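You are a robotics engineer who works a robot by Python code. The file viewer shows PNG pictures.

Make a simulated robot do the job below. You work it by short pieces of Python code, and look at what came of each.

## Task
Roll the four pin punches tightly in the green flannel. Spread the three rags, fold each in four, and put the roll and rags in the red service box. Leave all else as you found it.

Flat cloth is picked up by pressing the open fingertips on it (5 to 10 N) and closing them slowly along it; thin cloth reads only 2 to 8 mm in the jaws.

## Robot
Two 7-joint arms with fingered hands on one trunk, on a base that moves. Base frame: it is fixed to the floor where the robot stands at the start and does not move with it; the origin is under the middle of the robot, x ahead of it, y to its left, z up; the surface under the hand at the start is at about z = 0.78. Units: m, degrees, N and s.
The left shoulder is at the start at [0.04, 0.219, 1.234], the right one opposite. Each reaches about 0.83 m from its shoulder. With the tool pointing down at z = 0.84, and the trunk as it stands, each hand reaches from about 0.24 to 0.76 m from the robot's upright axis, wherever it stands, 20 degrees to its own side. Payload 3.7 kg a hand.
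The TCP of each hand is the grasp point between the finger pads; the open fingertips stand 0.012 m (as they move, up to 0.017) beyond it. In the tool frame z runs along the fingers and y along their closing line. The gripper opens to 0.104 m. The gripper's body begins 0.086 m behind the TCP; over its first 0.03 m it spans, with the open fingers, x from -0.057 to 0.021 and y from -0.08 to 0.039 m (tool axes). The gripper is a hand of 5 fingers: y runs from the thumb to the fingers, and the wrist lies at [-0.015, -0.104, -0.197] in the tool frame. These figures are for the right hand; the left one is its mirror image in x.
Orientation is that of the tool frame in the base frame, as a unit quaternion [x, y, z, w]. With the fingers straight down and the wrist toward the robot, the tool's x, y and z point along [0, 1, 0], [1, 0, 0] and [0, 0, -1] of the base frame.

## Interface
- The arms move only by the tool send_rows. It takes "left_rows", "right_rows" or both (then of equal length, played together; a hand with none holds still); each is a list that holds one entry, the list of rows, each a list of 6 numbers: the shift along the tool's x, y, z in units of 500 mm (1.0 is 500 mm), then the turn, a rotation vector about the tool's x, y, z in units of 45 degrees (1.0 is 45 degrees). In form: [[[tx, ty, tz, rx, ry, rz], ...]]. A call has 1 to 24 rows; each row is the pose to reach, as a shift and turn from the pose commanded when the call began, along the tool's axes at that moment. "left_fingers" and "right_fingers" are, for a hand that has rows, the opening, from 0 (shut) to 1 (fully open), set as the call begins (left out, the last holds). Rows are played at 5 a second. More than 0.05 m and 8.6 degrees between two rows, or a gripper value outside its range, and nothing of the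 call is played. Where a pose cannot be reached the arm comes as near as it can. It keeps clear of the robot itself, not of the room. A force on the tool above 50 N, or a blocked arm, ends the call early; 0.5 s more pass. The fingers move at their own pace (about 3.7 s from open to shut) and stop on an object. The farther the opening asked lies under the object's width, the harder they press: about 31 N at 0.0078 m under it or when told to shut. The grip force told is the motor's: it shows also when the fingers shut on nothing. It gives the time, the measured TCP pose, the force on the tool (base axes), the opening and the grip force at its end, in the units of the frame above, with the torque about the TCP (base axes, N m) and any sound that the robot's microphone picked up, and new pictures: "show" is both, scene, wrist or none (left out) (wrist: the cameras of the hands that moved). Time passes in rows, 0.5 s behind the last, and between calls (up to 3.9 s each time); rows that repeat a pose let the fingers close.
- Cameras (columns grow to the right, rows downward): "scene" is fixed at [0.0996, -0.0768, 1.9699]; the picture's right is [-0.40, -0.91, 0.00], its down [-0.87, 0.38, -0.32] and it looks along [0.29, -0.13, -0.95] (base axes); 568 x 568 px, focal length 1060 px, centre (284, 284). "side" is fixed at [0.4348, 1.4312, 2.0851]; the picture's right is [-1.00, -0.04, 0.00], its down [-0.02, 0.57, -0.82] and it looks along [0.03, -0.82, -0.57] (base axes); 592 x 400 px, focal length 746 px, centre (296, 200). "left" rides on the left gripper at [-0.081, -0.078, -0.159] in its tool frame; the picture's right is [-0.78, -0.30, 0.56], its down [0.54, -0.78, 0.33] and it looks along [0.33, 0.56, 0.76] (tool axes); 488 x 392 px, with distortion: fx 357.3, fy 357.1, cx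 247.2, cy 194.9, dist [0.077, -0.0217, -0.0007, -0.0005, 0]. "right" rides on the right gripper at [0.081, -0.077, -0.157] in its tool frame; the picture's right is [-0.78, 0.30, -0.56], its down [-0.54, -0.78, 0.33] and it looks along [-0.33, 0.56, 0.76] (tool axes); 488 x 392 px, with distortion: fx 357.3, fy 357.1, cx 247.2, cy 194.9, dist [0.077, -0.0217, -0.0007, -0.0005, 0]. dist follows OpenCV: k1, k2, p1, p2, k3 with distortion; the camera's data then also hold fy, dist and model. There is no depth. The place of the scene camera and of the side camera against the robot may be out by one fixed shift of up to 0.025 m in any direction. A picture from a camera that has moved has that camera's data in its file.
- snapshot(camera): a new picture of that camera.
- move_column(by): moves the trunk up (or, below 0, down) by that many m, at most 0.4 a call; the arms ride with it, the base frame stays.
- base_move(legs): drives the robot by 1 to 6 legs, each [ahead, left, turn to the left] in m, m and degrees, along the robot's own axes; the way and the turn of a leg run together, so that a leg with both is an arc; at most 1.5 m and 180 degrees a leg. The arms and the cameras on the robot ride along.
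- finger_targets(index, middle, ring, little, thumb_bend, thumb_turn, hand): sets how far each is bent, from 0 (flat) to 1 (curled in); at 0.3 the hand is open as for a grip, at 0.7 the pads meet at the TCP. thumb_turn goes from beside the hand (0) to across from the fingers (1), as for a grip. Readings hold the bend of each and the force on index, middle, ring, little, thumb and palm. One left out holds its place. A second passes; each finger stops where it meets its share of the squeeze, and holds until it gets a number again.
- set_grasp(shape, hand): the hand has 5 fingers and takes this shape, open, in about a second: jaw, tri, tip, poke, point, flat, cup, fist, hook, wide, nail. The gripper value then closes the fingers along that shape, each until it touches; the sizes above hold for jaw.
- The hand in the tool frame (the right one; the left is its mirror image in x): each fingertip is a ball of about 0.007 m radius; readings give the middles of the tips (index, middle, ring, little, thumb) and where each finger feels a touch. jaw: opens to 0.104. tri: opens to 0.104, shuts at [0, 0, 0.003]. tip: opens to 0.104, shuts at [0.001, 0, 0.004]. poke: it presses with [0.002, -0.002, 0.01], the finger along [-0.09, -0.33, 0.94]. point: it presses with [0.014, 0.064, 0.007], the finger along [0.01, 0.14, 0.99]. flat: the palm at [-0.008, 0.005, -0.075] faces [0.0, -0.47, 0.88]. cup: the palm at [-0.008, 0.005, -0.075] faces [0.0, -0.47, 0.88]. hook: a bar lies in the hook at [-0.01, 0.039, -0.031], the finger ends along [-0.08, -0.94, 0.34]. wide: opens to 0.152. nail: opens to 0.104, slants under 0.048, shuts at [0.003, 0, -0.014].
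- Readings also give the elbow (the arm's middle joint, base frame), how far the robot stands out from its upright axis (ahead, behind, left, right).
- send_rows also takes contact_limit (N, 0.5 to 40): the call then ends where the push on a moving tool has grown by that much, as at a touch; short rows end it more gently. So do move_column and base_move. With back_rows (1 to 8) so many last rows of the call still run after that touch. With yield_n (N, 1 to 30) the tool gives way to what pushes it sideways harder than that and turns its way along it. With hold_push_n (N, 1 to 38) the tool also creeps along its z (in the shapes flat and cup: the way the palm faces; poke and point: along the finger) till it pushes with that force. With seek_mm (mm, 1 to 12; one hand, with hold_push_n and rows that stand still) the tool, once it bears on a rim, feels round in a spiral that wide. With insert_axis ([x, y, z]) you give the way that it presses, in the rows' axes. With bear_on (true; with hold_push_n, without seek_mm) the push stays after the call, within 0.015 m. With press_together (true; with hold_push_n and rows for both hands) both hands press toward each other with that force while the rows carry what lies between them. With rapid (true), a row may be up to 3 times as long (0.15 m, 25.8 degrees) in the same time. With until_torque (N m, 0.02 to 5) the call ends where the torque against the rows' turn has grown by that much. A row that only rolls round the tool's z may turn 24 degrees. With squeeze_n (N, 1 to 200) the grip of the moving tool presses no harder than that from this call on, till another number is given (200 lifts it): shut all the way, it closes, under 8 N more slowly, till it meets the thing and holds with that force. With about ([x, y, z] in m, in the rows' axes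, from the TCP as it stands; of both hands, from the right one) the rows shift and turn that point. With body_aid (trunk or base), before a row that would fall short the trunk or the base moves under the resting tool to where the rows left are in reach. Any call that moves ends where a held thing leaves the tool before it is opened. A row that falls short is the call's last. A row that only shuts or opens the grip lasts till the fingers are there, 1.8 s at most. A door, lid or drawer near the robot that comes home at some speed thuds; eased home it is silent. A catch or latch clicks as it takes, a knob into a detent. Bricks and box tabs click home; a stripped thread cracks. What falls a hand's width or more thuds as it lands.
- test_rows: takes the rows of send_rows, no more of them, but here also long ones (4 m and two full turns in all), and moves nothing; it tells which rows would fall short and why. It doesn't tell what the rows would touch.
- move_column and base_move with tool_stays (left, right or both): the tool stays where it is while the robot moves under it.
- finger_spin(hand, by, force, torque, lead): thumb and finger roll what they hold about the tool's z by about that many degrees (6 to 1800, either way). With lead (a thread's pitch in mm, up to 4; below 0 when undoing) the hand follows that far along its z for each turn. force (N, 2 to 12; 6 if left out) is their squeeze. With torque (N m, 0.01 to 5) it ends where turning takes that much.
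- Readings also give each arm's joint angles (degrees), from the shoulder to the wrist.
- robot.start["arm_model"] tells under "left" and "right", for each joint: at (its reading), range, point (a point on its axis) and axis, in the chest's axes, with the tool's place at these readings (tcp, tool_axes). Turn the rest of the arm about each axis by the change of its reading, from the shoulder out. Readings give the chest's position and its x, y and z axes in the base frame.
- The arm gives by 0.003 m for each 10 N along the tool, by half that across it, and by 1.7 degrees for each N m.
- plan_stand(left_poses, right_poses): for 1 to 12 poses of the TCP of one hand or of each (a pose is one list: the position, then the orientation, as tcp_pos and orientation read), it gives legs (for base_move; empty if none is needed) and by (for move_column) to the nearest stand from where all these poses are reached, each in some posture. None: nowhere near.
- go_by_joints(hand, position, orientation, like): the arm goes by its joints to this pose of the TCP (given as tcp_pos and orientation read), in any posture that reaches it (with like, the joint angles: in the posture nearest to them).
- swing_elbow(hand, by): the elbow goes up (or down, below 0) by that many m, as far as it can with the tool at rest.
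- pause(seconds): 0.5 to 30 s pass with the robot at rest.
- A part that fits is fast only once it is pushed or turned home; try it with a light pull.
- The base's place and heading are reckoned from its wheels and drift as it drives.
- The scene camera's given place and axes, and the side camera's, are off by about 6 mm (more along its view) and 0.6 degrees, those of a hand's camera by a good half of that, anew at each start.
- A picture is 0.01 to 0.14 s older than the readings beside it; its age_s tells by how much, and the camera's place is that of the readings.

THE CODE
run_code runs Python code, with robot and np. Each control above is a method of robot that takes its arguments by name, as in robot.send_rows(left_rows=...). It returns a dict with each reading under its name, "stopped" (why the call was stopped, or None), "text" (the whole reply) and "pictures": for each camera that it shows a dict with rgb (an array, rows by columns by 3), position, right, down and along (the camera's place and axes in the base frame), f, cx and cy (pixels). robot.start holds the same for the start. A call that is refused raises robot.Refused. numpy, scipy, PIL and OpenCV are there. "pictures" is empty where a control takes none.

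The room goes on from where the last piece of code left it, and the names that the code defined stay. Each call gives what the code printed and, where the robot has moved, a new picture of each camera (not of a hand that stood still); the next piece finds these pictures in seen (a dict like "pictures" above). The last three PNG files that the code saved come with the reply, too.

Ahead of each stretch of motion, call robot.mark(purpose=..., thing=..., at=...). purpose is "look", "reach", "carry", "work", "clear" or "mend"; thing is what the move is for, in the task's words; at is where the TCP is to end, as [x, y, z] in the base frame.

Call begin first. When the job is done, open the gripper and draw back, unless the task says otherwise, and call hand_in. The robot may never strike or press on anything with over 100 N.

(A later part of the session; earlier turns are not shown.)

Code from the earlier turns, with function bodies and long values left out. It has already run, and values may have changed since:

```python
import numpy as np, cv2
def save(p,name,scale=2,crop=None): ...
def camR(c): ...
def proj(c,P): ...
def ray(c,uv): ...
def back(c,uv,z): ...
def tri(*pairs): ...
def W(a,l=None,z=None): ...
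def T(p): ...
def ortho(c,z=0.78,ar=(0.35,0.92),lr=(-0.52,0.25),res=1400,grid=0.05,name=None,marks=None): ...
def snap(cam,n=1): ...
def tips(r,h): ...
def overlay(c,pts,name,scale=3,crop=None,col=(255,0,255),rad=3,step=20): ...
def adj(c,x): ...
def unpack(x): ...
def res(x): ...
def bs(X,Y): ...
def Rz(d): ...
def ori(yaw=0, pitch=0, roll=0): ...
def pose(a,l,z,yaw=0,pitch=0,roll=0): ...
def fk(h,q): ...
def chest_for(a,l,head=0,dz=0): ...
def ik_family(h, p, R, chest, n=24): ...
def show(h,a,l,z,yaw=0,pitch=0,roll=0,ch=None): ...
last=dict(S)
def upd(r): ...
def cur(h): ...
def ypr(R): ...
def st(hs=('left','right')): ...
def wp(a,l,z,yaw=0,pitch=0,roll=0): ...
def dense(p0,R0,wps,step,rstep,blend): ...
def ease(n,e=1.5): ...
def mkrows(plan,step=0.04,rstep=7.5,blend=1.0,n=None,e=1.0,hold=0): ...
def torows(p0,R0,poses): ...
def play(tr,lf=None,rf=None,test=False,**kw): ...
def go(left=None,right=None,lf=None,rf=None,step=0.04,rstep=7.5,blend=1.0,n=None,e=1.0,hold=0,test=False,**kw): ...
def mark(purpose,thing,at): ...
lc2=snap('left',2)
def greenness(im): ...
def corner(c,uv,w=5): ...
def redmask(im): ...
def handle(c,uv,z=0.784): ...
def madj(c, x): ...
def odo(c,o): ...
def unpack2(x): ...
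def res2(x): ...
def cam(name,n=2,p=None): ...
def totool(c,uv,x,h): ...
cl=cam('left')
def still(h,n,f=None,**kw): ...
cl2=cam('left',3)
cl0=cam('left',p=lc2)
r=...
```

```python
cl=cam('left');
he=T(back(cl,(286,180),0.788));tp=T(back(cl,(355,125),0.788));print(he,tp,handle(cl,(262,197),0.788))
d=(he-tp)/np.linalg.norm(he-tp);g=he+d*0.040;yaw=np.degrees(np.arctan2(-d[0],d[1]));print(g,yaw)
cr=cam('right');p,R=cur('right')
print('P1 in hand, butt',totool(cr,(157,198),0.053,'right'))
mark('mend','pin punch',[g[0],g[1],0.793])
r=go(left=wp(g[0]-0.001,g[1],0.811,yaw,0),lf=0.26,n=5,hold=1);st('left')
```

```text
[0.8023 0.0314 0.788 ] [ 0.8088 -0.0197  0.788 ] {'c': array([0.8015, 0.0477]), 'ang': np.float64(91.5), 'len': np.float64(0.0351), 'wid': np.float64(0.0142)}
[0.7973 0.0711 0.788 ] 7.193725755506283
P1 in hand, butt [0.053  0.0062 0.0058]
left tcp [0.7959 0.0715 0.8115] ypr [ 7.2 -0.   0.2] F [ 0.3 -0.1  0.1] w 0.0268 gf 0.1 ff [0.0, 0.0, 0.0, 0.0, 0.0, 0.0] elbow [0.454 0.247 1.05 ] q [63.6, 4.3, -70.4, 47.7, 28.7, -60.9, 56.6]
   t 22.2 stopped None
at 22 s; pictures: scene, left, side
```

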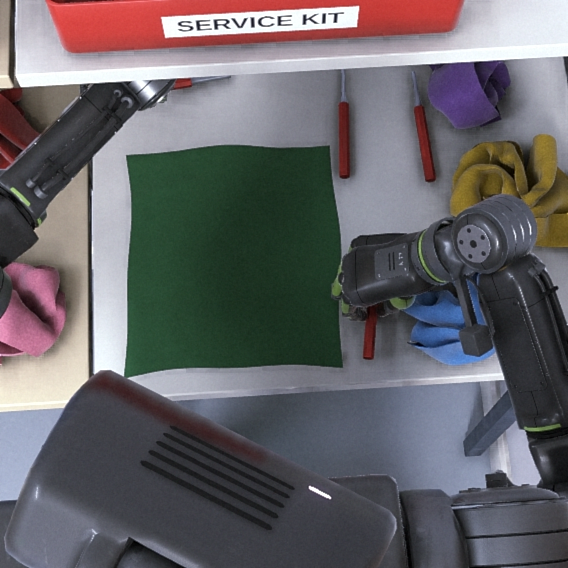

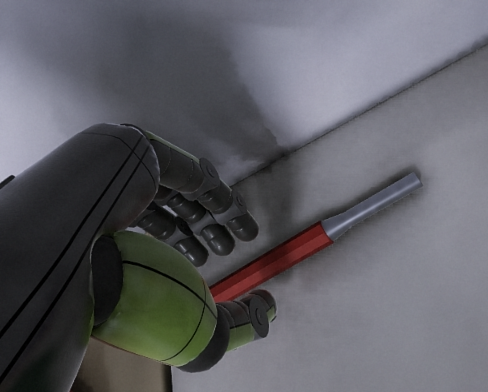

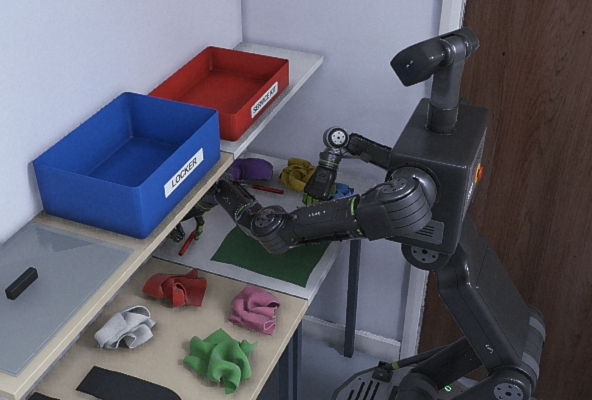

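```python
cl=cam('left');he=T(back(cl,(327,232),0.788));tp=T(back(cl,(418,181),0.788));d=(he-tp)/np.linalg.norm(he-tp);g=he+d*0.040;yaw=np.degrees(np.arctan2(-d[0],d[1]));print(g,yaw,handle(cl,(280,262),0.788))
r=go(left=wp(g[0],g[1],0.786,yaw,0),step=0.004,e=0,contact_limit=4);st('left')
r=still('left',3,None,hold_push_n=5);st('left')
r=still('left',5,0.0,squeeze_n=10,hold_push_n=5);st('left');print(last['left_touch'])
```

```text
[0.7987 0.0709 0.788 ] 6.276570238114395 {'c': array([0.7983, 0.072 ]), 'ang': np.float64(96.3), 'len': np.float64(0.0805), 'wid': np.float64(0.0131)}
left tcp [0.7983 0.0705 0.7946] ypr [ 6.7 -0.1 -0.3] F [ 0.2 -0.2  0.7] w 0.0281 gf 0.1 ff [0.5, 0.1, 0.0, 0.0, 0.0, 0.0] elbow [0.452 0.239 1.045] q [62.6, 2.8, -70.1, 43.5, 28.5, -57.4, 55.3]
   t 24.1 stopped stopped in row 7 (left hand): the force on the tool changed by as much as was asked; the commanded pose now lies on the row's line, as far along as the tool got
left tcp [0.7987 0.071  0.7945] ypr [ 6.7  0.2 -0.3] F [-0.3  0.8  4.9] w 0.0276 gf 0.0 ff [3.6, 0.5, 0.0, 0.0, 0.8, 0.1] elbow [0.452 0.239 1.045] q [62.6, 2.7, -70.0, 43.3, 28.3, -57.0, 55.4]
   t 24.9 stopped None
left tcp [0.7985 0.0703 0.7947] ypr [ 6.4  0.2 -0.1] F [ 0.8 -0.2  4.4] w 0.0068 gf 10.0 ff [6.8, 3.5, 2.3, 0.1, 11.3, 0.1] elbow [0.452 0.239 1.045] q [62.5, 2.8, -70.0, 43.6, 28.2, -57.0, 55.3]
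   t 27.4 stopped None
[[-0.0081, 0.0066, 0.0057], [0.0098, 0.0032, 0.0029], [0.0265, 0.0025, 0.0027], None, [-0.0005, -0.0094, 0.0034]]
at 27 s; pictures: scene, left, side
```

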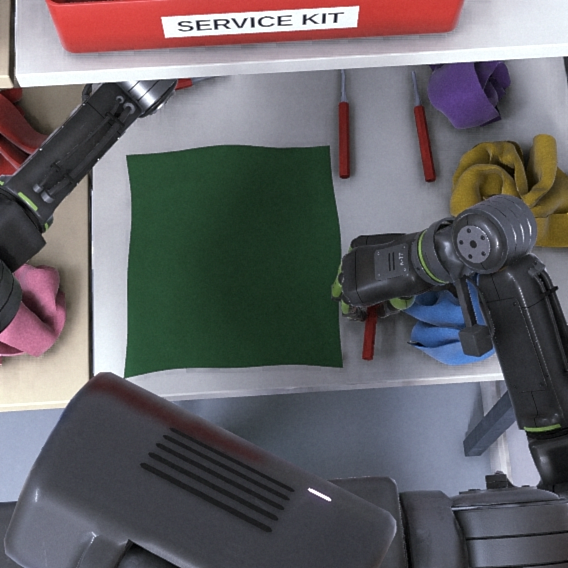

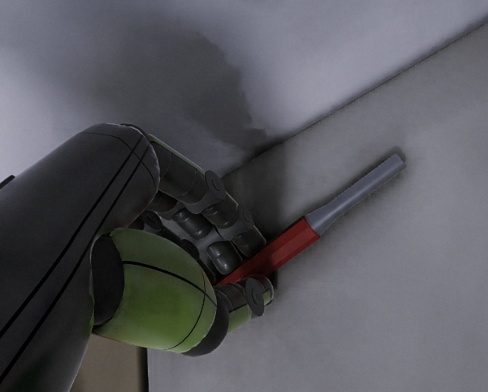

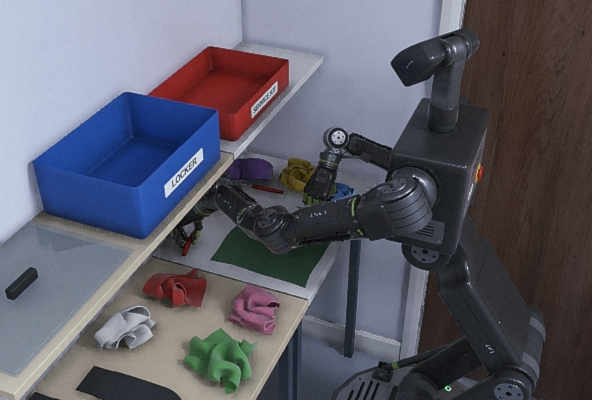

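```python
def inhand(h,uv1,uv2,c=None,zt=0.0055):
    c=c or cam(h);p,R=cur(h);out=[]
    for uv in(uv1,uv2):
        o,d=ray(c,uv);o=R.T@(o-p);d=R.T@d;out.append(o+d*(zt-o[2])/d[2])
    d=out[1]-out[0];y0=out[0][1]-out[0][0]*d[1]/d[0]
    return out,np.degrees(np.arctan(d[1]/d[0])),y0
print(inhand('left',(311,227),(398,160)));print(inhand('right',(157,198),(343,341)))
mark('carry','pin punch',[0.534,0.016,0.80])
r=go(left=wp(0.797,0.0705,0.811,6.4,0),step=0.006,e=0);st('left')
if not r['stopped']:
    r=go(left=[wp(0.60,0.03,0.82,-3,0),wp(0.536,0.016,0.806,-6,0)],right=[wp(0.483,-0.175,0.85,70),wp(0.49,-0.20,0.86,55)],step=0.03,e=2);st()
```

```text
([array([-0.0394,  0.0009,  0.0055]), array([-0.0893,  0.0074,  0.0055])], np.float64(-7.454527479755649), np.float64(-0.004262320579153923))
([array([0.0531, 0.0061, 0.0055]), array([-0.0889, -0.0116,  0.0055])], np.float64(7.09851547828415), np.float64(-0.0005015843358253504))
left tcp [0.7961 0.0705 0.8088] ypr [ 6.5 -0.2 -0. ] F [ 0.2 -0.2 -1. ] w 0.0065 gf 9.6 ff [5.6, 3.1, 1.0, 0.0, 9.5, 0.1] elbow [0.454 0.246 1.048] q [63.1, 4.1, -69.5, 47.2, 28.4, -60.1, 55.5]
   t 28.4 stopped None
left tcp [0.5359 0.0171 0.806 ] ypr [-5.9 -0.1 -0.1] F [ 0.   0.  -1.1] w 0.0073 gf 10.2 ff [4.8, 3.6, 0.8, 0.0, 9.2, 0.1] elbow [0.39  0.334 0.979] q [46.7, 20.4, -80.5, 111.7, 13.6, -89.1, 76.5]
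right tcp [ 0.4901 -0.1998  0.8603] ypr [55.   0.1  0.1] F [ 0.1  0.  -1.1] w 0.0073 gf 12.0 ff [5.6, 3.5, 0.9, 0.0, 9.7, 0.0] elbow [ 0.196 -0.345  0.905] q [1.2, 27.3, 5.3, 125.8, 56.8, -94.5, -32.3]
   t 31.2 stopped None
at 31 s; pictures: scene, right, left, side
```

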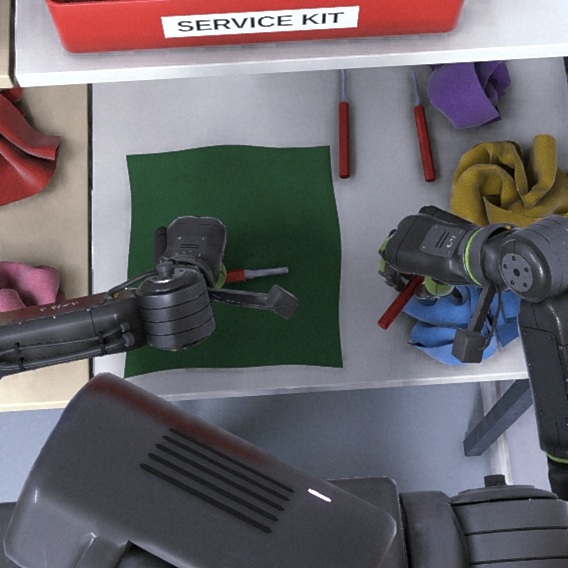

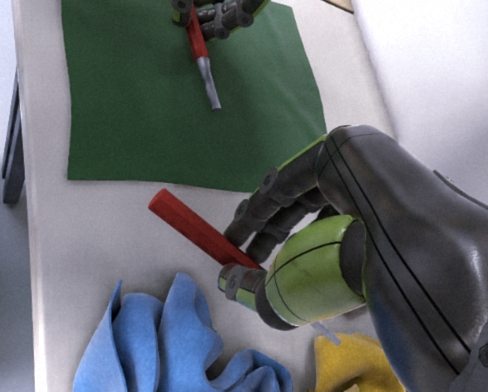

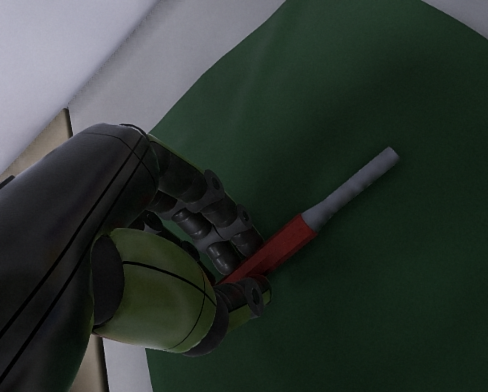

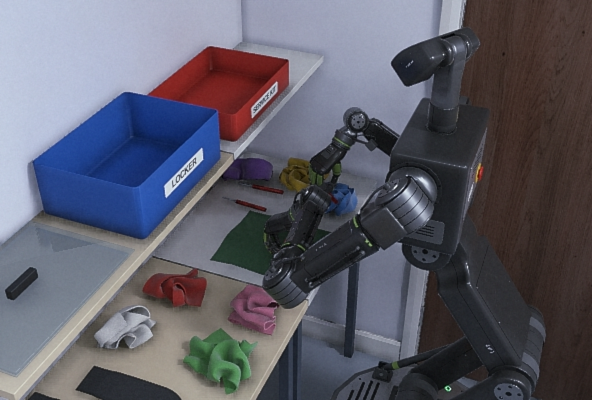

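```python
r=go(left=wp(0.536,0.013,0.788,-6.5,0),step=0.004,e=0,contact_limit=2);st('left')
p=T(cur('left')[0])
mark('clear','pin punch',[0.50,0.20,0.85])
r=go(left=wp(p[0],p[1],p[2]+0.002,-6.5,0),lf=0.22,n=3,e=0);st('left')
r=go(left=[wp(p[0],p[1],0.83,-6.5,0)+(0.02,),wp(0.52,0.24,0.89,-20,0)]);st('left')
```

```text
left tcp [0.5366 0.0142 0.7946] ypr [-6.5 -0.1  0.1] F [ 0.3 -0.3 -0.5] w 0.0073 gf 9.9 ff [5.4, 2.6, 1.8, 0.0, 8.8, 0.1] elbow [0.387 0.331 0.975] q [45.8, 19.9, -81.1, 109.8, 12.6, -87.4, 76.2]
   t 32.8 stopped stopped in row 5 (left hand): the force on the tool changed by as much as was asked; the commanded pose now lies on the row's line, as far along as the tool got
left tcp [0.5363 0.0147 0.7964] ypr [-6.4  0.3  0.2] F [ 0.1 -0.3  0. ] w 0.0224 gf 0.0 ff [0.1, 0.0, 0.1, 0.1, 0.0, 0.0] elbow [0.387 0.331 0.975] q [45.8, 20.0, -81.1, 110.2, 12.1, -87.7, 76.4]
   t 34.5 stopped None
left tcp [0.5204 0.2394 0.8887] ypr [-20.    0.2  -0.2] F [ 0.2 -0.2  0.3] w 0.0224 gf 0.0 ff [0.0, 0.1, 0.0, 0.1, 0.0, 0.1] elbow [0.264 0.533 1.112] q [50.3, 70.5, -68.9, 132.8, 42.6, -59.1, 48.6]
   t 37.3 stopped None
at 37 s; pictures: scene, left, side
```

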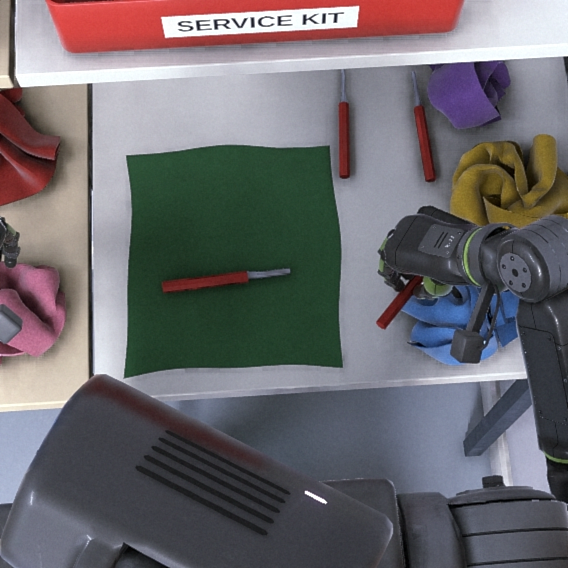

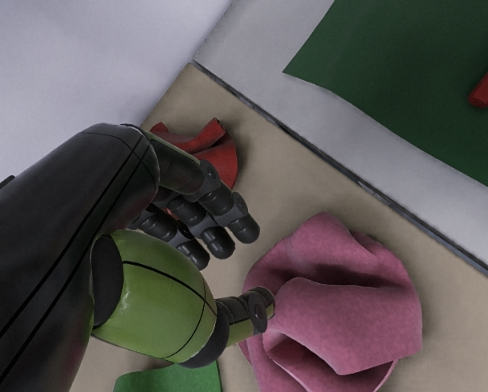

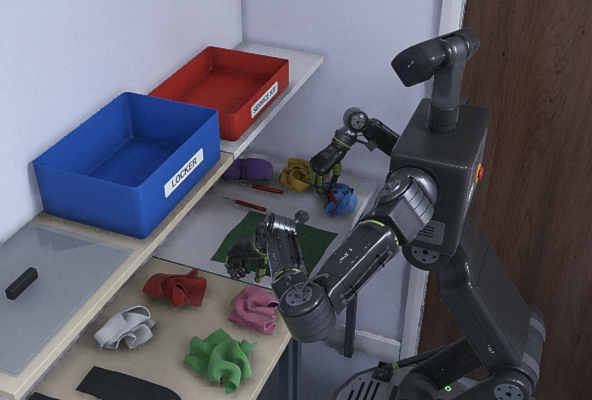

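```python
s=cam('scene');hA=handle(s,(205,282),0.787);print(hA)
mark('carry','pin punch',[0.519,0.02,0.803])
yawA=hA['ang']-90 if hA['ang']>0 else hA['ang']+90
r=go(right=[wp(0.515,-0.02,0.835,15),wp(0.517,0.021,0.812,7+yawA)],step=0.035,e=2);st('right')
```

```text
{'c': array([0.5344, 0.0271]), 'ang': np.float64(93.9), 'len': np.float64(0.0992), 'wid': np.float64(0.0139)}
right tcp [0.5175 0.0203 0.8114] ypr [10.9  0.1 -0.2] F [ 0.   0.2 -0.9] w 0.0065 gf 12.0 ff [5.7, 4.1, 0.6, 0.0, 10.2, 0.0] elbow [ 0.255 -0.223  0.88 ] q [13.1, 7.2, -46.1, 116.8, -7.8, -90.7, 35.8]
   t 40.3 stopped None
at 40 s; pictures: scene, right, side
```

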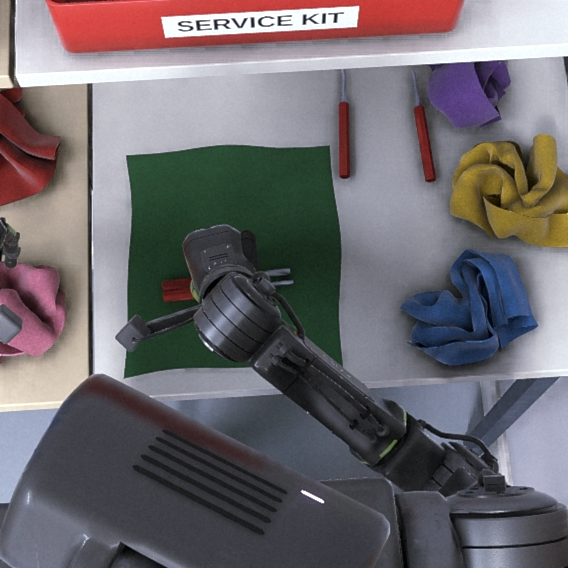

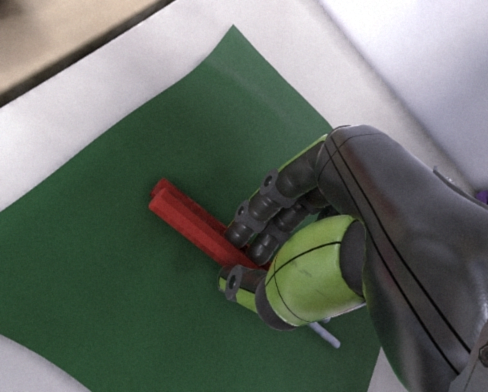

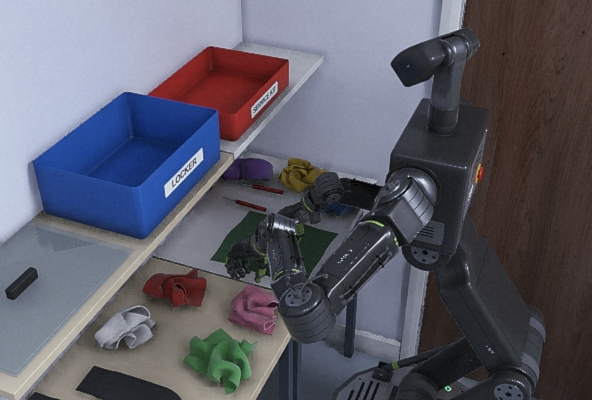

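```python
r=go(right=wp(0.5185,0.021,0.794,10),step=0.003,e=0,contact_limit=1.5);st('right')
p=T(cur('right')[0])
mark('clear','pin punch',[p[0],p[1],0.84])
r=go(right=wp(p[0],p[1],p[2]+0.001,10),rf=0.2,n=3,e=0);st('right')
mark('reach','pin punch',[0.716,-0.151,0.79])
r=go(right=[wp(p[0],p[1],0.835,12)+(0.02,),wp(0.66,-0.12,0.85,65),wp(0.716,-0.151,0.813,86)],rf=0.26);st('right')
```

```text
right tcp [0.5184 0.0208 0.7997] ypr [10.4  0.2  0. ] F [ 0.1  0.  -1. ] w 0.007 gf 11.9 ff [5.7, 4.9, 0.2, 0.1, 10.5, 0.0] elbow [ 0.262 -0.237  0.884] q [14.6, 9.8, -49.0, 115.3, -6.4, -88.8, 40.4]
   t 42.0 stopped stopped in row 6 (right hand): the force on the tool changed by as much as was asked; the commanded pose now lies on the row's line, as far along as the tool got
right tcp [0.5183 0.0206 0.8012] ypr [ 9.8 -0.4  0. ] F [-0.2 -0.1  0.5] w 0.0211 gf 0.0 ff [0.1, 0.4, 0.0, 0.0, 0.1, 0.0] elbow [ 0.264 -0.234  0.884] q [14.9, 9.3, -48.7, 115.2, -6.2, -89.7, 40.4]
   t 43.1 stopped None
right tcp [ 0.7158 -0.1516  0.8131] ypr [86.2  0.4 -0.2] F [ 0.2  0.3 -0.3] w 0.0278 gf 0.1 ff [0.0, 0.1, 0.1, 0.0, 0.0, 0.0] elbow [ 0.43  -0.292  1.03 ] q [56.1, 19.8, -38.2, 43.4, 78.2, -81.4, -80.2]
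   t 46.2 stopped None
at 46 s; pictures: scene, right, side
```

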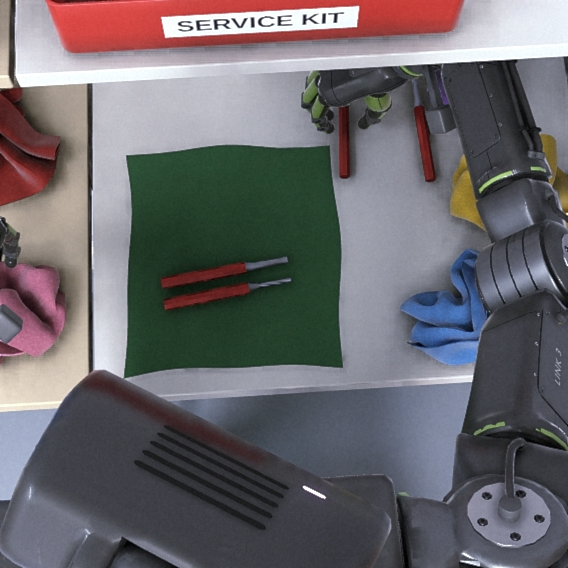

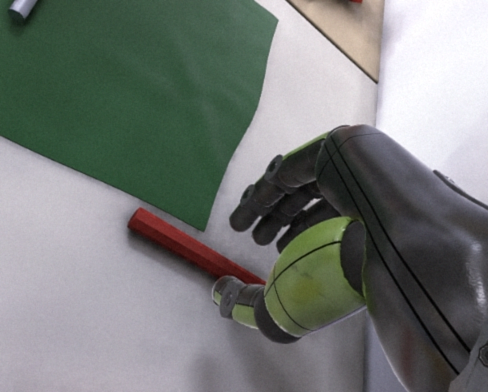

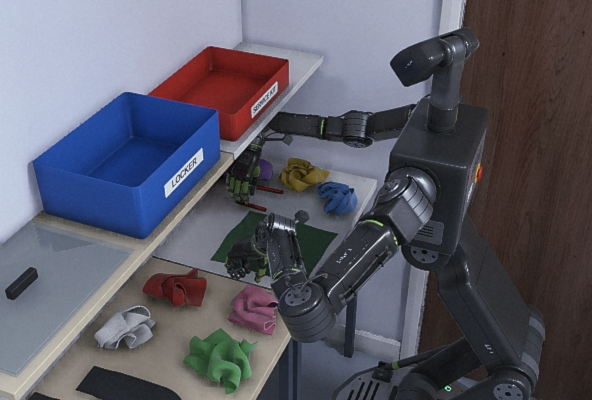

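```python
s=cam('scene');hA=handle(s,(205,275),0.787);hB=handle(s,(205,297),0.787);print(hA,hB)
cr=cam('right');h2=handle(cr,(170,235),0.786);print(h2, T(back(cr,(135,218),0.786)), T(back(cr,(206,231),0.781)))
def pick_punch(h,a,l,yaw,roll=0):
    r=go(**{h:wp(a,l,0.783,yaw,0,roll)},step=0.004,e=0,contact_limit=3.5);st(h)
    r=still(h,5,0.0,squeeze_n=10,hold_push_n=4);st(h);print(last[h+'_touch'])
b=T(back(cr,(135,218),0.786));an=np.radians(-4.1);g=b[:2]+0.058*np.array([np.cos(an),np.sin(an)]);print(g)
pick_punch('right',g[0],g[1]-0.001,86)
```

```text
{'c': array([0.543 , 0.0285]), 'ang': np.float64(97.8), 'len': np.float64(0.0988), 'wid': np.float64(0.0135)} {'c': array([0.5167, 0.0261]), 'ang': np.float64(98.4), 'len': np.float64(0.0987), 'wid': np.float64(0.0142)}
{'c': array([ 0.705 , -0.1496]), 'ang': np.float64(-2.0), 'len': np.float64(0.0905), 'wid': np.float64(0.0139)} [ 0.6612 -0.1475  0.786 ] [ 0.7051 -0.1322  0.781 ]
[ 0.7191 -0.1517]
right tcp [ 0.7182 -0.1521  0.7877] ypr [86.1 -0.3 -0.1] F [-0.1  0.4  0.4] w 0.0278 gf 0.1 ff [0.7, 0.1, 0.0, 0.0, 0.1, 0.0] elbow [ 0.434 -0.28   1.03 ] q [56.5, 17.3, -38.4, 36.6, 77.3, -79.0, -84.6]
   t 48.4 stopped stopped in row 8 (right hand): the force on the tool changed by as much as was asked; the commanded pose now lies on the row's line, as far along as the tool got
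right tcp [ 0.7192 -0.1528  0.7874] ypr [86.1 -0.3 -0.2] F [-0.3 -0.1  4.1] w 0.0078 gf 9.9 ff [8.6, 1.4, 2.2, 0.1, 11.1, 0.0] elbow [ 0.435 -0.278  1.031] q [56.8, 17.1, -38.4, 35.8, 77.2, -78.9, -85.2]
   t 50.7 stopped None
[[0.0077, 0.0054, 0.0069], [-0.0112, 0.0025, 0.0026], [-0.028, 0.0006, 0.0025], None, [0.0002, -0.0098, 0.0034]]
at 51 s; pictures: scene, right, side
```

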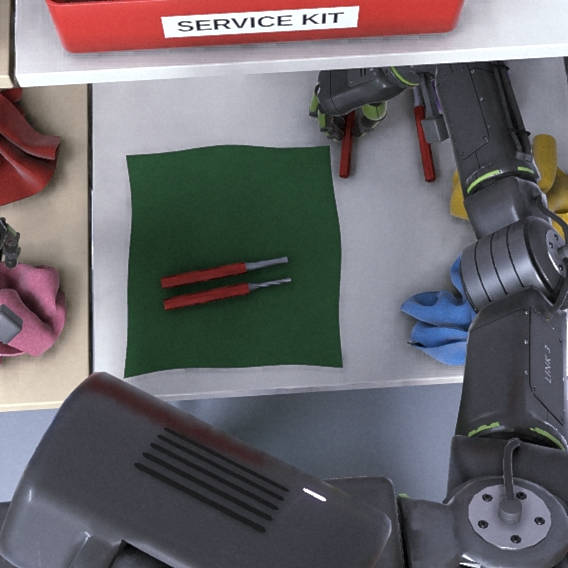

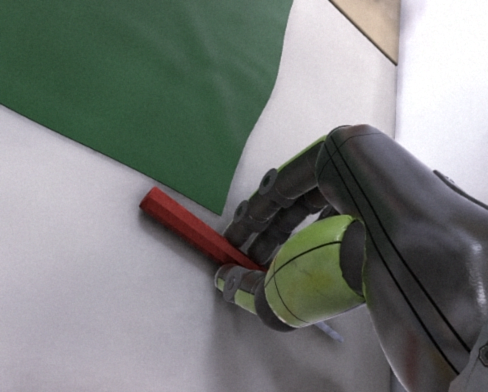

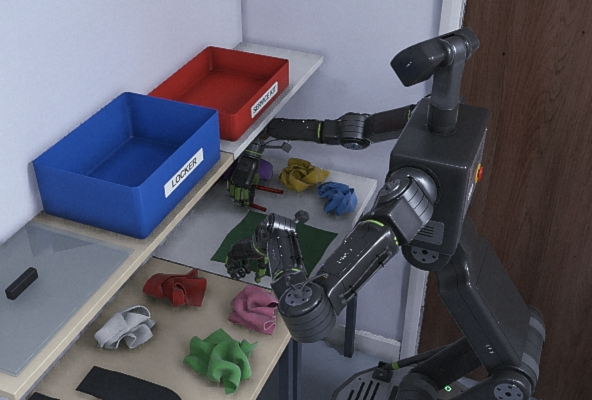

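```python
print(inhand('right',(147,197),(340,338)))
mark('carry','pin punch',[0.531,0.019,0.803])
r=go(right=wp(0.718,-0.152,0.803,86),step=0.006,e=0);st('right')
if not r['stopped']:
    r=go(right=[wp(0.68,-0.13,0.825,72),wp(0.54,0.005,0.825,20),wp(0.531,0.019,0.806,14.5)+(0.012,)],step=0.035,e=2);st('right')
```

```text
([array([0.0576, 0.0037, 0.0055]), array([-0.0867, -0.0106,  0.0055])], np.float64(5.645888159264578), np.float64(-0.0019991085882296294))
right tcp [ 0.7172 -0.1505  0.8017] ypr [85.6  0.1 -0.1] F [-0.   0.1 -0.9] w 0.0062 gf 10.2 ff [5.4, 1.9, 1.1, 0.0, 8.3, 0.1] elbow [ 0.431 -0.286  1.028] q [55.9, 18.7, -37.9, 41.1, 77.3, -80.1, -81.3]
   t 52.2 stopped None
right tcp [0.5306 0.0166 0.8098] ypr [15.4 -0.3  0.2] F [0.  0.  0.1] w 0.0 gf 0.7 ff [0.1, 0.1, 0.0, 0.0, 0.1, 0.0] elbow [ 0.283 -0.251  0.893] q [18.6, 12.2, -48.3, 115.1, 1.0, -87.7, 37.0]
   t 55.0 stopped stopped in row 13 (right hand): the held thing left the tool; the commanded pose is now the measured one
at 55 s; pictures: scene, right, side
```

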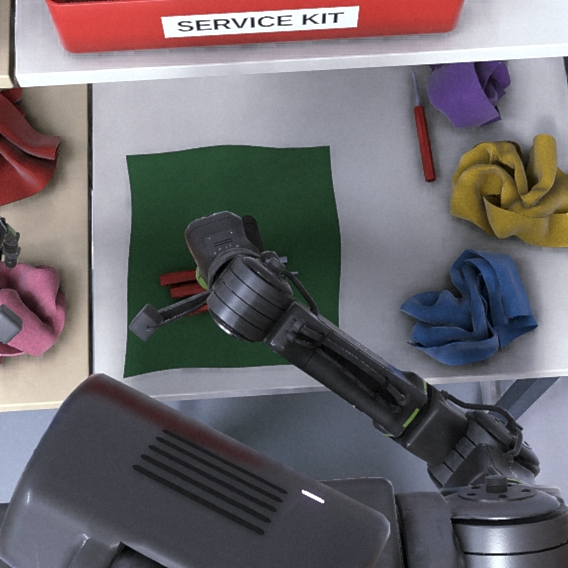

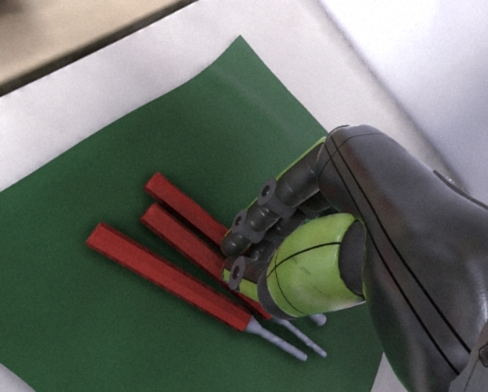

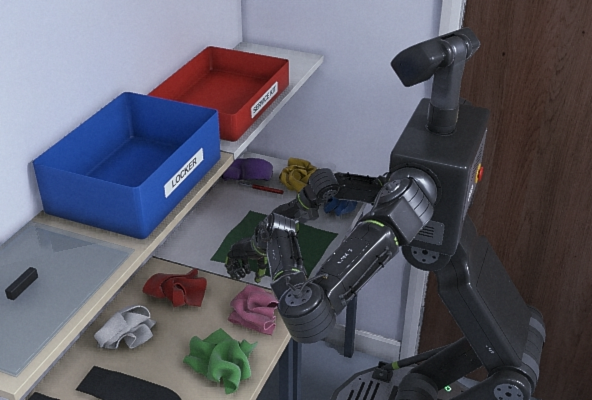

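```python
mark('reach','pin punch',[0.705,-0.248,0.79])
path=[wp(0.545,0.0,0.84,20),wp(0.66,-0.19,0.86,70),wp(0.704,-0.248,0.815,92.6)]
go(right=path,test=True)
r=go(right=path,rf=0.26);st('right');print(last['stands out'])
```

```text
['every row is in reach', 'right fingertips at the last pose, as now bent (base frame): [[0.57, -0.472, 0.811], [0.586, -0.477, 0.811], [0.602, -0.483, 0.815], [0.617, -0.485, 0.827], [0.573, -0.486, 0.812]]']
right tcp [ 0.7047 -0.249   0.8156] ypr [92.6 -0.2  0.1] F [ 0.2 -0.  -0.2] w 0.0263 gf 0.1 ff [0.0, 0.0, 0.1, 0.0, 0.0, 0.0] elbow [ 0.434 -0.318  1.056] q [60.7, 24.6, -37.5, 30.7, 80.6, -89.7, -98.4]
   t 58.1 stopped None
[0.64, 0.33, 0.58, 0.43]
at 58 s; pictures: scene, right, side
```

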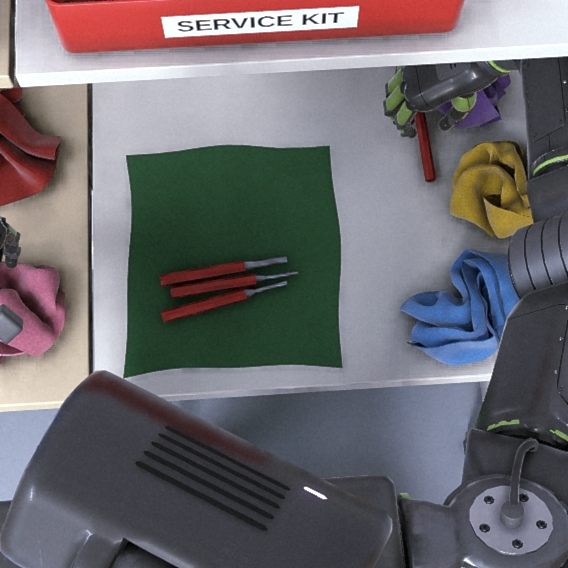

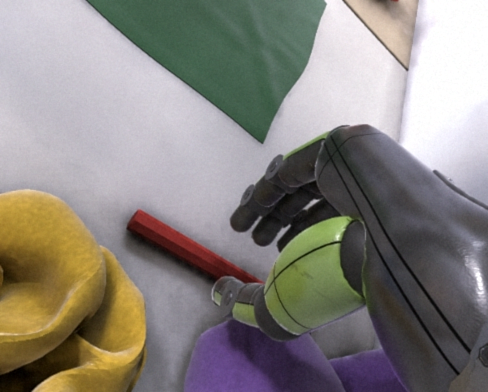

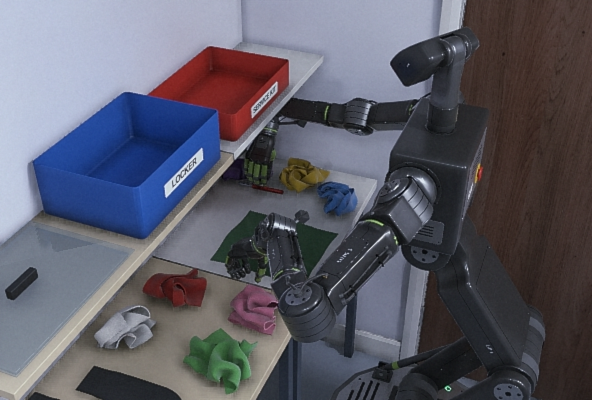

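```python
cr=cam('right');print(handle(cr,(170,235),0.785));b=T(back(cr,(134,219),0.785));an=np.radians(2.6);g=b[:2]+0.053*np.array([np.cos(an),np.sin(an)]);print(g)
go(right=wp(g[0],g[1]-0.001,0.783,92.6),test=True)
pick_punch('right',g[0],g[1]-0.001,92.6)
mark('carry','pin punch',[0.52,0.02,0.81])
p=T(cur('right')[0])
r=go(right=wp(p[0]-0.002,p[1],0.803,92.6),step=0.006,e=0);st('right');print(last['right_touch'])
```

```text
{'c': array([ 0.6935, -0.2477]), 'ang': np.float64(3.9), 'len': np.float64(0.0891), 'wid': np.float64(0.0126)}
[ 0.7031 -0.248 ]
['every row is in reach', 'right fingertips at the last pose, as now bent (base frame): [[0.573, -0.456, 0.778], [0.59, -0.46, 0.778], [0.606, -0.465, 0.782], [0.621, -0.468, 0.794], [0.567, -0.497, 0.779]]']
right tcp [ 0.7035 -0.2485  0.7879] ypr [92.5  0.1  0.1] F [ 0.1 -0.1  1.3] w 0.0265 gf 0.0 ff [0.0, 0.0, 0.0, 0.0, 1.2, 0.1] elbow [ 0.441 -0.302  1.058] q [61.6, 21.6, -37.4, 21.6, 79.9, -87.1, -104.7]
   t 60.4 stopped stopped in row 9 (right hand): the force on the tool changed by as much as was asked; the commanded pose now lies on the row's line, as far along as the tool got
right tcp [ 0.7043 -0.2483  0.788 ] ypr [92.5  0.2  0. ] F [ 0.  -1.2  5.5] w 0.0057 gf 10.0 ff [5.6, 3.3, 1.4, 0.0, 13.3, 0.1] elbow [ 0.443 -0.3    1.059] q [62.0, 21.2, -37.4, 20.5, 79.8, -86.9, -105.3]
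   t 62.9 stopped None
[[0.0077, 0.0069, 0.0039], [-0.0106, 0.0054, 0.0039], [-0.0269, 0.0036, 0.0036], None, [0.0012, -0.0084, 0.0048]]
right tcp [ 0.7012 -0.2484  0.8007] ypr [92.5  0.2  0.1] F [ 0.2  0.1 -1.3] w 0.0057 gf 10.4 ff [5.7, 3.3, 0.6, 0.0, 9.4, 0.0] elbow [ 0.432 -0.316  1.051] q [59.6, 24.1, -36.6, 29.3, 80.2, -88.6, -100.2]
   t 64.0 stopped None
[[0.007, 0.0072, 0.0039], [-0.0099, 0.0069, 0.0059], [-0.0266, 0.0024, 0.0046], None, [0.0, -0.006, 0.0045]]
at 64 s; pictures: scene, right, side
```

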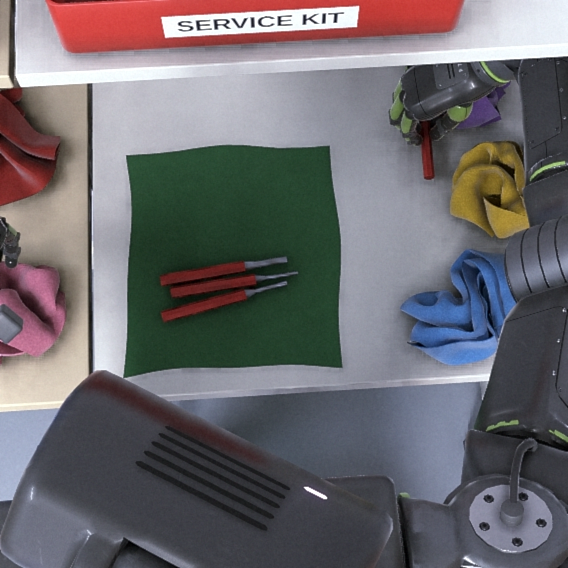

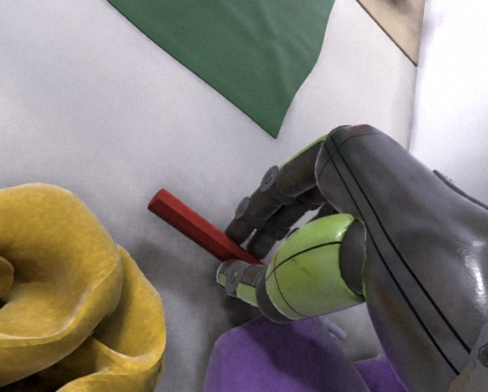

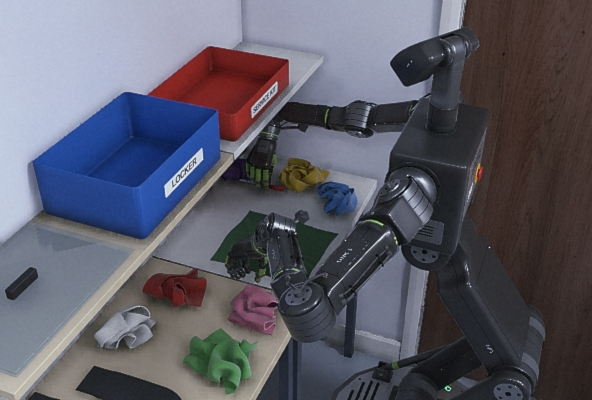

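```python
s=cam('scene',3);overlay(s,None,'a.png',6,crop=(140,230,320,340),step=10)
for a,b in (((161,281),(287,259.5)),((171,293),(298,273)),((162,317),(287,283))):
    A,B=T(back(s,a,0.787)),T(back(s,b,0.787));d=B-A;print(A,B,np.degrees(np.arctan2(d[0],-d[1])),'a at l=.02',A[0]+d[0]*(0.02-A[1])/d[1])
print(inhand('right',(156,197),(345,337)))
r=go(right=[wp(0.665,-0.2,0.83,75),wp(0.545,-0.01,0.83,22),wp(0.5365,0.022,0.812,14)+(0.012,)],step=0.035,e=2);st('right')
```

```text
[0.5384 0.078  0.787 ] [ 0.5555 -0.0707  0.787 ] 6.58475170976415 a at l=.02 0.545062585397203
[0.5228 0.0668 0.787 ] [ 0.5379 -0.0825  0.787 ] 5.7619083824525505 a at l=.02 0.527550267889432
[0.4943 0.0781 0.787 ] [ 0.5264 -0.0688  0.787 ] 12.32453739384784 a at l=.02 0.5069629329883828
([array([0.054 , 0.0064, 0.0055]), array([-0.0903, -0.0083,  0.0055])], np.float64(5.819329938178243), np.float64(0.000917933670858885))
right tcp [0.5347 0.0208 0.8098] ypr [14.3  0.1 -0.2] F [ 0.4  0.5 -1.3] w 0.0062 gf 10.3 ff [5.3, 3.8, 0.3, 0.0, 9.3, 0.0] elbow [ 0.292 -0.251  0.897] q [20.6, 12.5, -50.7, 114.0, 0.5, -88.0, 40.1]
   t 68.2 stopped None
at 68 s; pictures: scene, right, side, a.png
```

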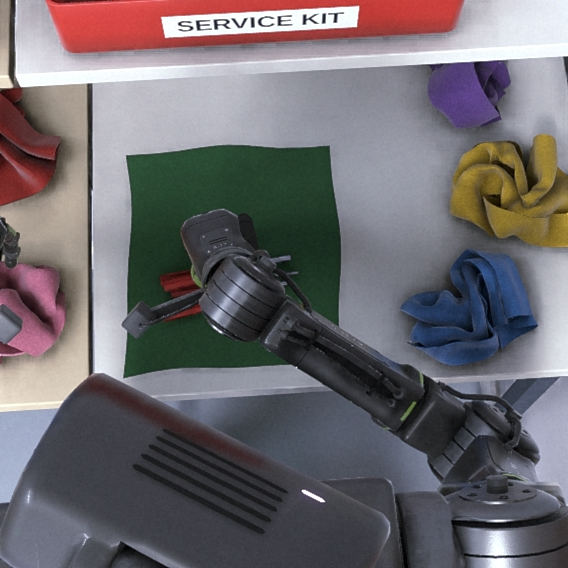

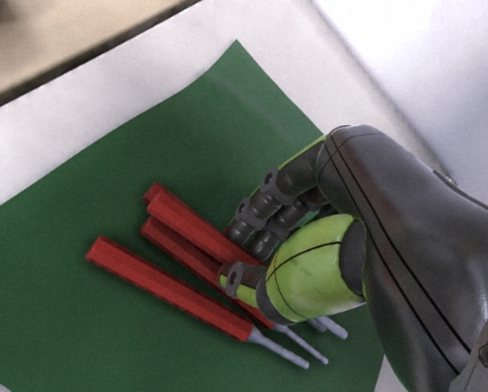

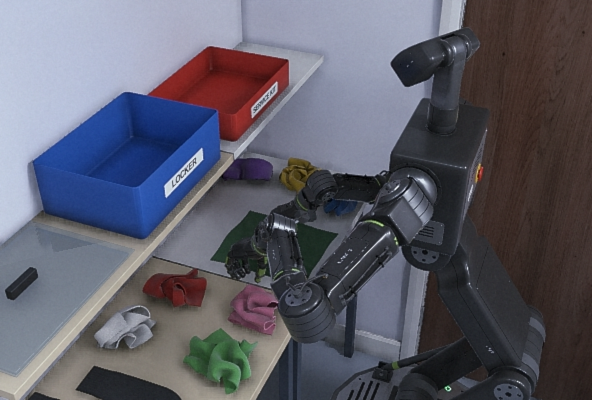

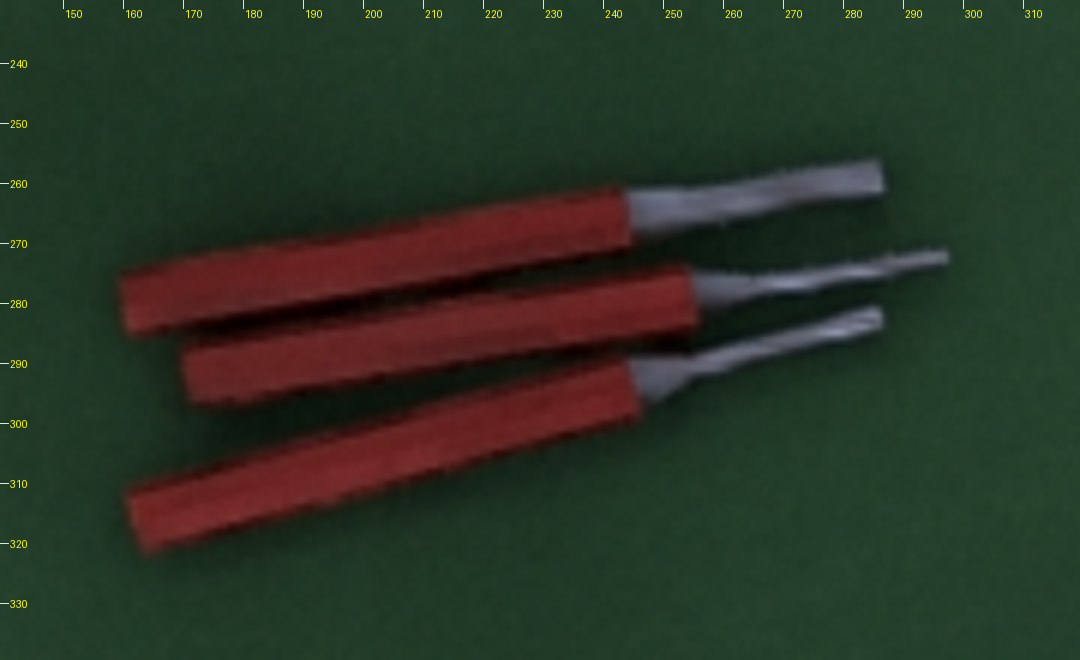

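```python
r=go(right=wp(0.5352,0.021,0.796,12.3),step=0.003,e=0,contact_limit=1.2);st('right')
p=T(cur('right')[0])
mark('clear','pin punch',[0.527,0.025,0.815])
r=go(right=wp(p[0],p[1],p[2]+0.002,12.3),rf=0.16,n=2,e=0);st('right')
r=go(right=[wp(p[0],p[1],0.815,12.3),wp(0.526,0.03,0.817,6)],rf=0.66,n=7);st('right')
```

```text
right tcp [0.5348 0.0214 0.8031] ypr [13.3  0.2 -0.2] F [ 0.1  0.4 -0.2] w 0.0065 gf 9.5 ff [6.3, 3.9, 0.3, 0.1, 9.4, 0.1] elbow [ 0.289 -0.249  0.896] q [19.9, 12.3, -50.9, 113.1, -0.6, -87.2, 40.9]
   t 69.6 stopped stopped in row 4 (right hand): the force on the tool changed by as much as was asked; the commanded pose now lies on the row's line, as far along as the tool got
right tcp [0.535  0.0208 0.8048] ypr [12.3  0.  -0.3] F [ 0.1  0.3 -0.2] w 0.0143 gf 0.0 ff [0.1, 0.0, 0.0, 0.1, 0.0, 0.0] elbow [ 0.289 -0.247  0.895] q [19.9, 11.8, -50.7, 113.1, -1.2, -88.1, 41.5]
   t 70.5 stopped None
right tcp [0.5261 0.0306 0.8179] ypr [5.9 0.  0.4] F [ 0.1  0.1 -0.1] w 0.0702 gf 0.1 ff [0.0, 0.1, 0.0, 0.0, 0.0, 0.0] elbow [ 0.286 -0.226  0.891] q [19.3, 7.9, -51.4, 114.4, -6.6, -94.2, 46.3]
   t 72.1 stopped None
at 72 s; pictures: scene, right, side
```

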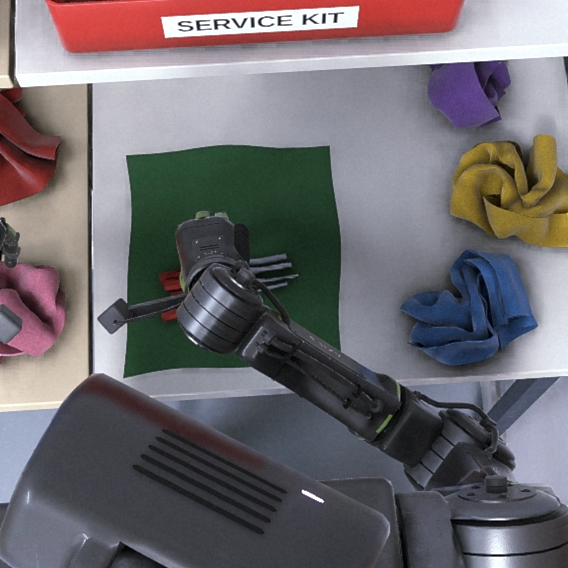

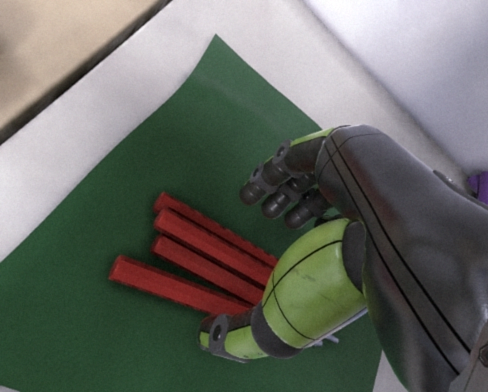

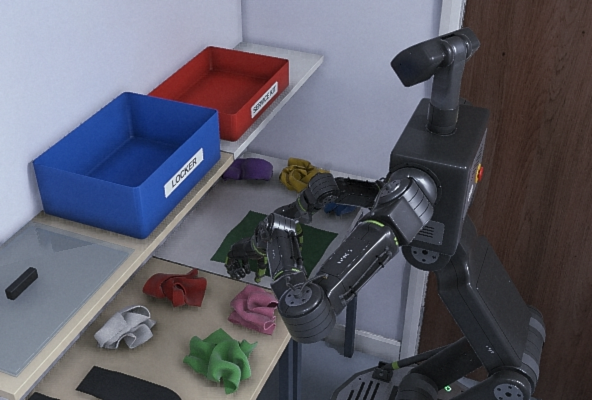

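```python
mark('work','pin punches',[0.524,0.03,0.794])
r=go(right=wp(0.524,0.03,0.7935,5),step=0.008,e=0,contact_limit=2);st('right')
r=go(right=wp(0.522,0.03,0.7935,1),rf=0.31,n=8,e=0,squeeze_n=6,hold=1);st('right');print(last['right_touch'])
```

```text
right tcp [0.5236 0.0293 0.7932] ypr [ 4.9 -0.2 -0.3] F [0.1 0.4 0.1] w 0.0702 gf 0.0 ff [0.0, 0.0, 0.0, 0.0, 0.0, 0.1] elbow [ 0.275 -0.228  0.888] q [17.4, 8.3, -52.4, 111.5, -8.8, -90.9, 47.9]
   t 73.6 stopped None
right tcp [0.5225 0.0298 0.7945] ypr [ 0.9 -0.   0.2] F [0.5 0.3 2.7] w 0.0429 gf 4.7 ff [2.2, 1.7, 0.2, 0.0, 4.0, 0.1] elbow [ 0.272 -0.22   0.886] q [16.6, 6.9, -52.3, 111.3, -11.7, -92.7, 50.7]
   t 75.6 stopped None
[[0.0062, 0.0229, 0.0066], [-0.0122, 0.0243, 0.0073], None, None, [0.0, -0.0271, 0.0068]]
at 76 s; pictures: scene, right, side
```

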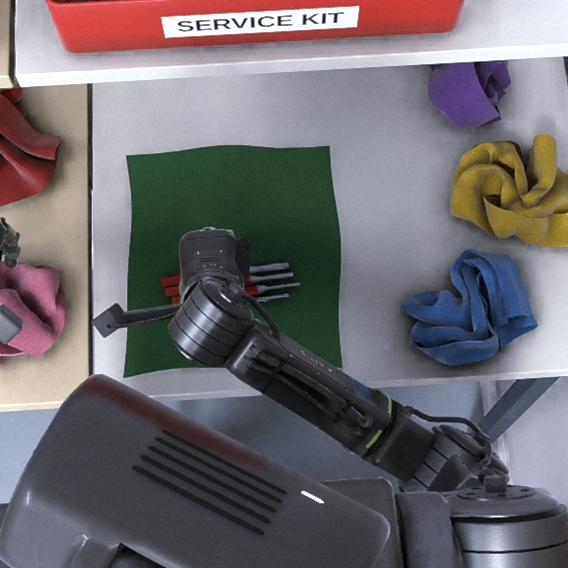

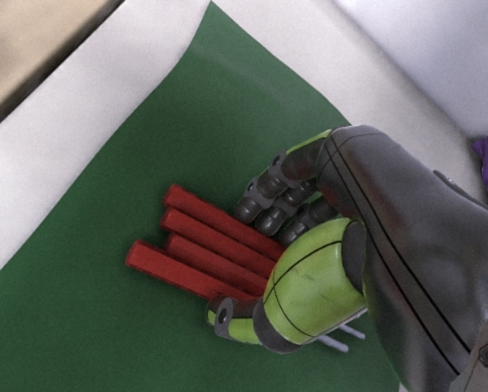

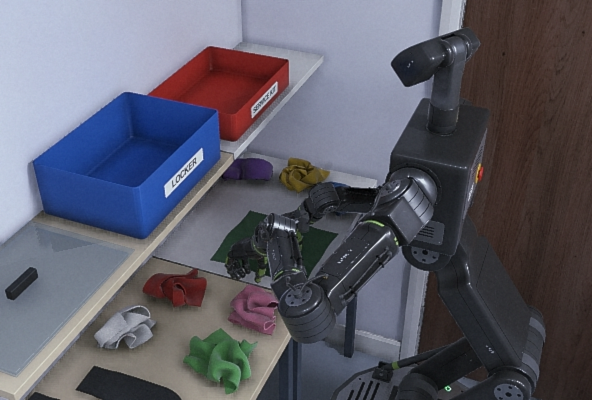

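```python
mark('reach','green flannel',[0.467,-0.10,0.795])
r=go(right=wp(0.522,0.03,0.797,1),rf=0.56,n=2,e=0)
r=go(right=[wp(0.522,0.03,0.83,1)+(0.02,),wp(0.467,-0.10,0.83,12),wp(0.467,-0.10,0.805,12)+(0.015,)],
     left=[wp(0.48,0.13,0.865,-14),wp(0.470,0.100,0.808,-12)+(0.015,)],lf=0.41,rf=0.41);st()
```

```text
left tcp [0.4701 0.0992 0.8086] ypr [-12.    0.3  -0. ] F [ 0.2 -0.2  0. ] w 0.0419 gf 0.0 ff [0.0, 0.0, 0.0, 0.0, 0.1, 0.1] elbow [0.334 0.427 0.99 ] q [39.8, 39.4, -80.8, 131.1, 9.9, -85.1, 73.3]
right tcp [ 0.4672 -0.0998  0.8053] ypr [12.   0.2  0. ] F [-0.   0.3  0. ] w 0.0424 gf 0.1 ff [0.0, 0.1, 0.0, 0.1, 0.0, 0.0] elbow [ 0.204 -0.364  0.917] q [3.8, 33.9, -40.7, 134.0, 4.6, -82.9, 41.3]
   t 80.1 stopped None
at 80 s; pictures: scene, right, left, side
```

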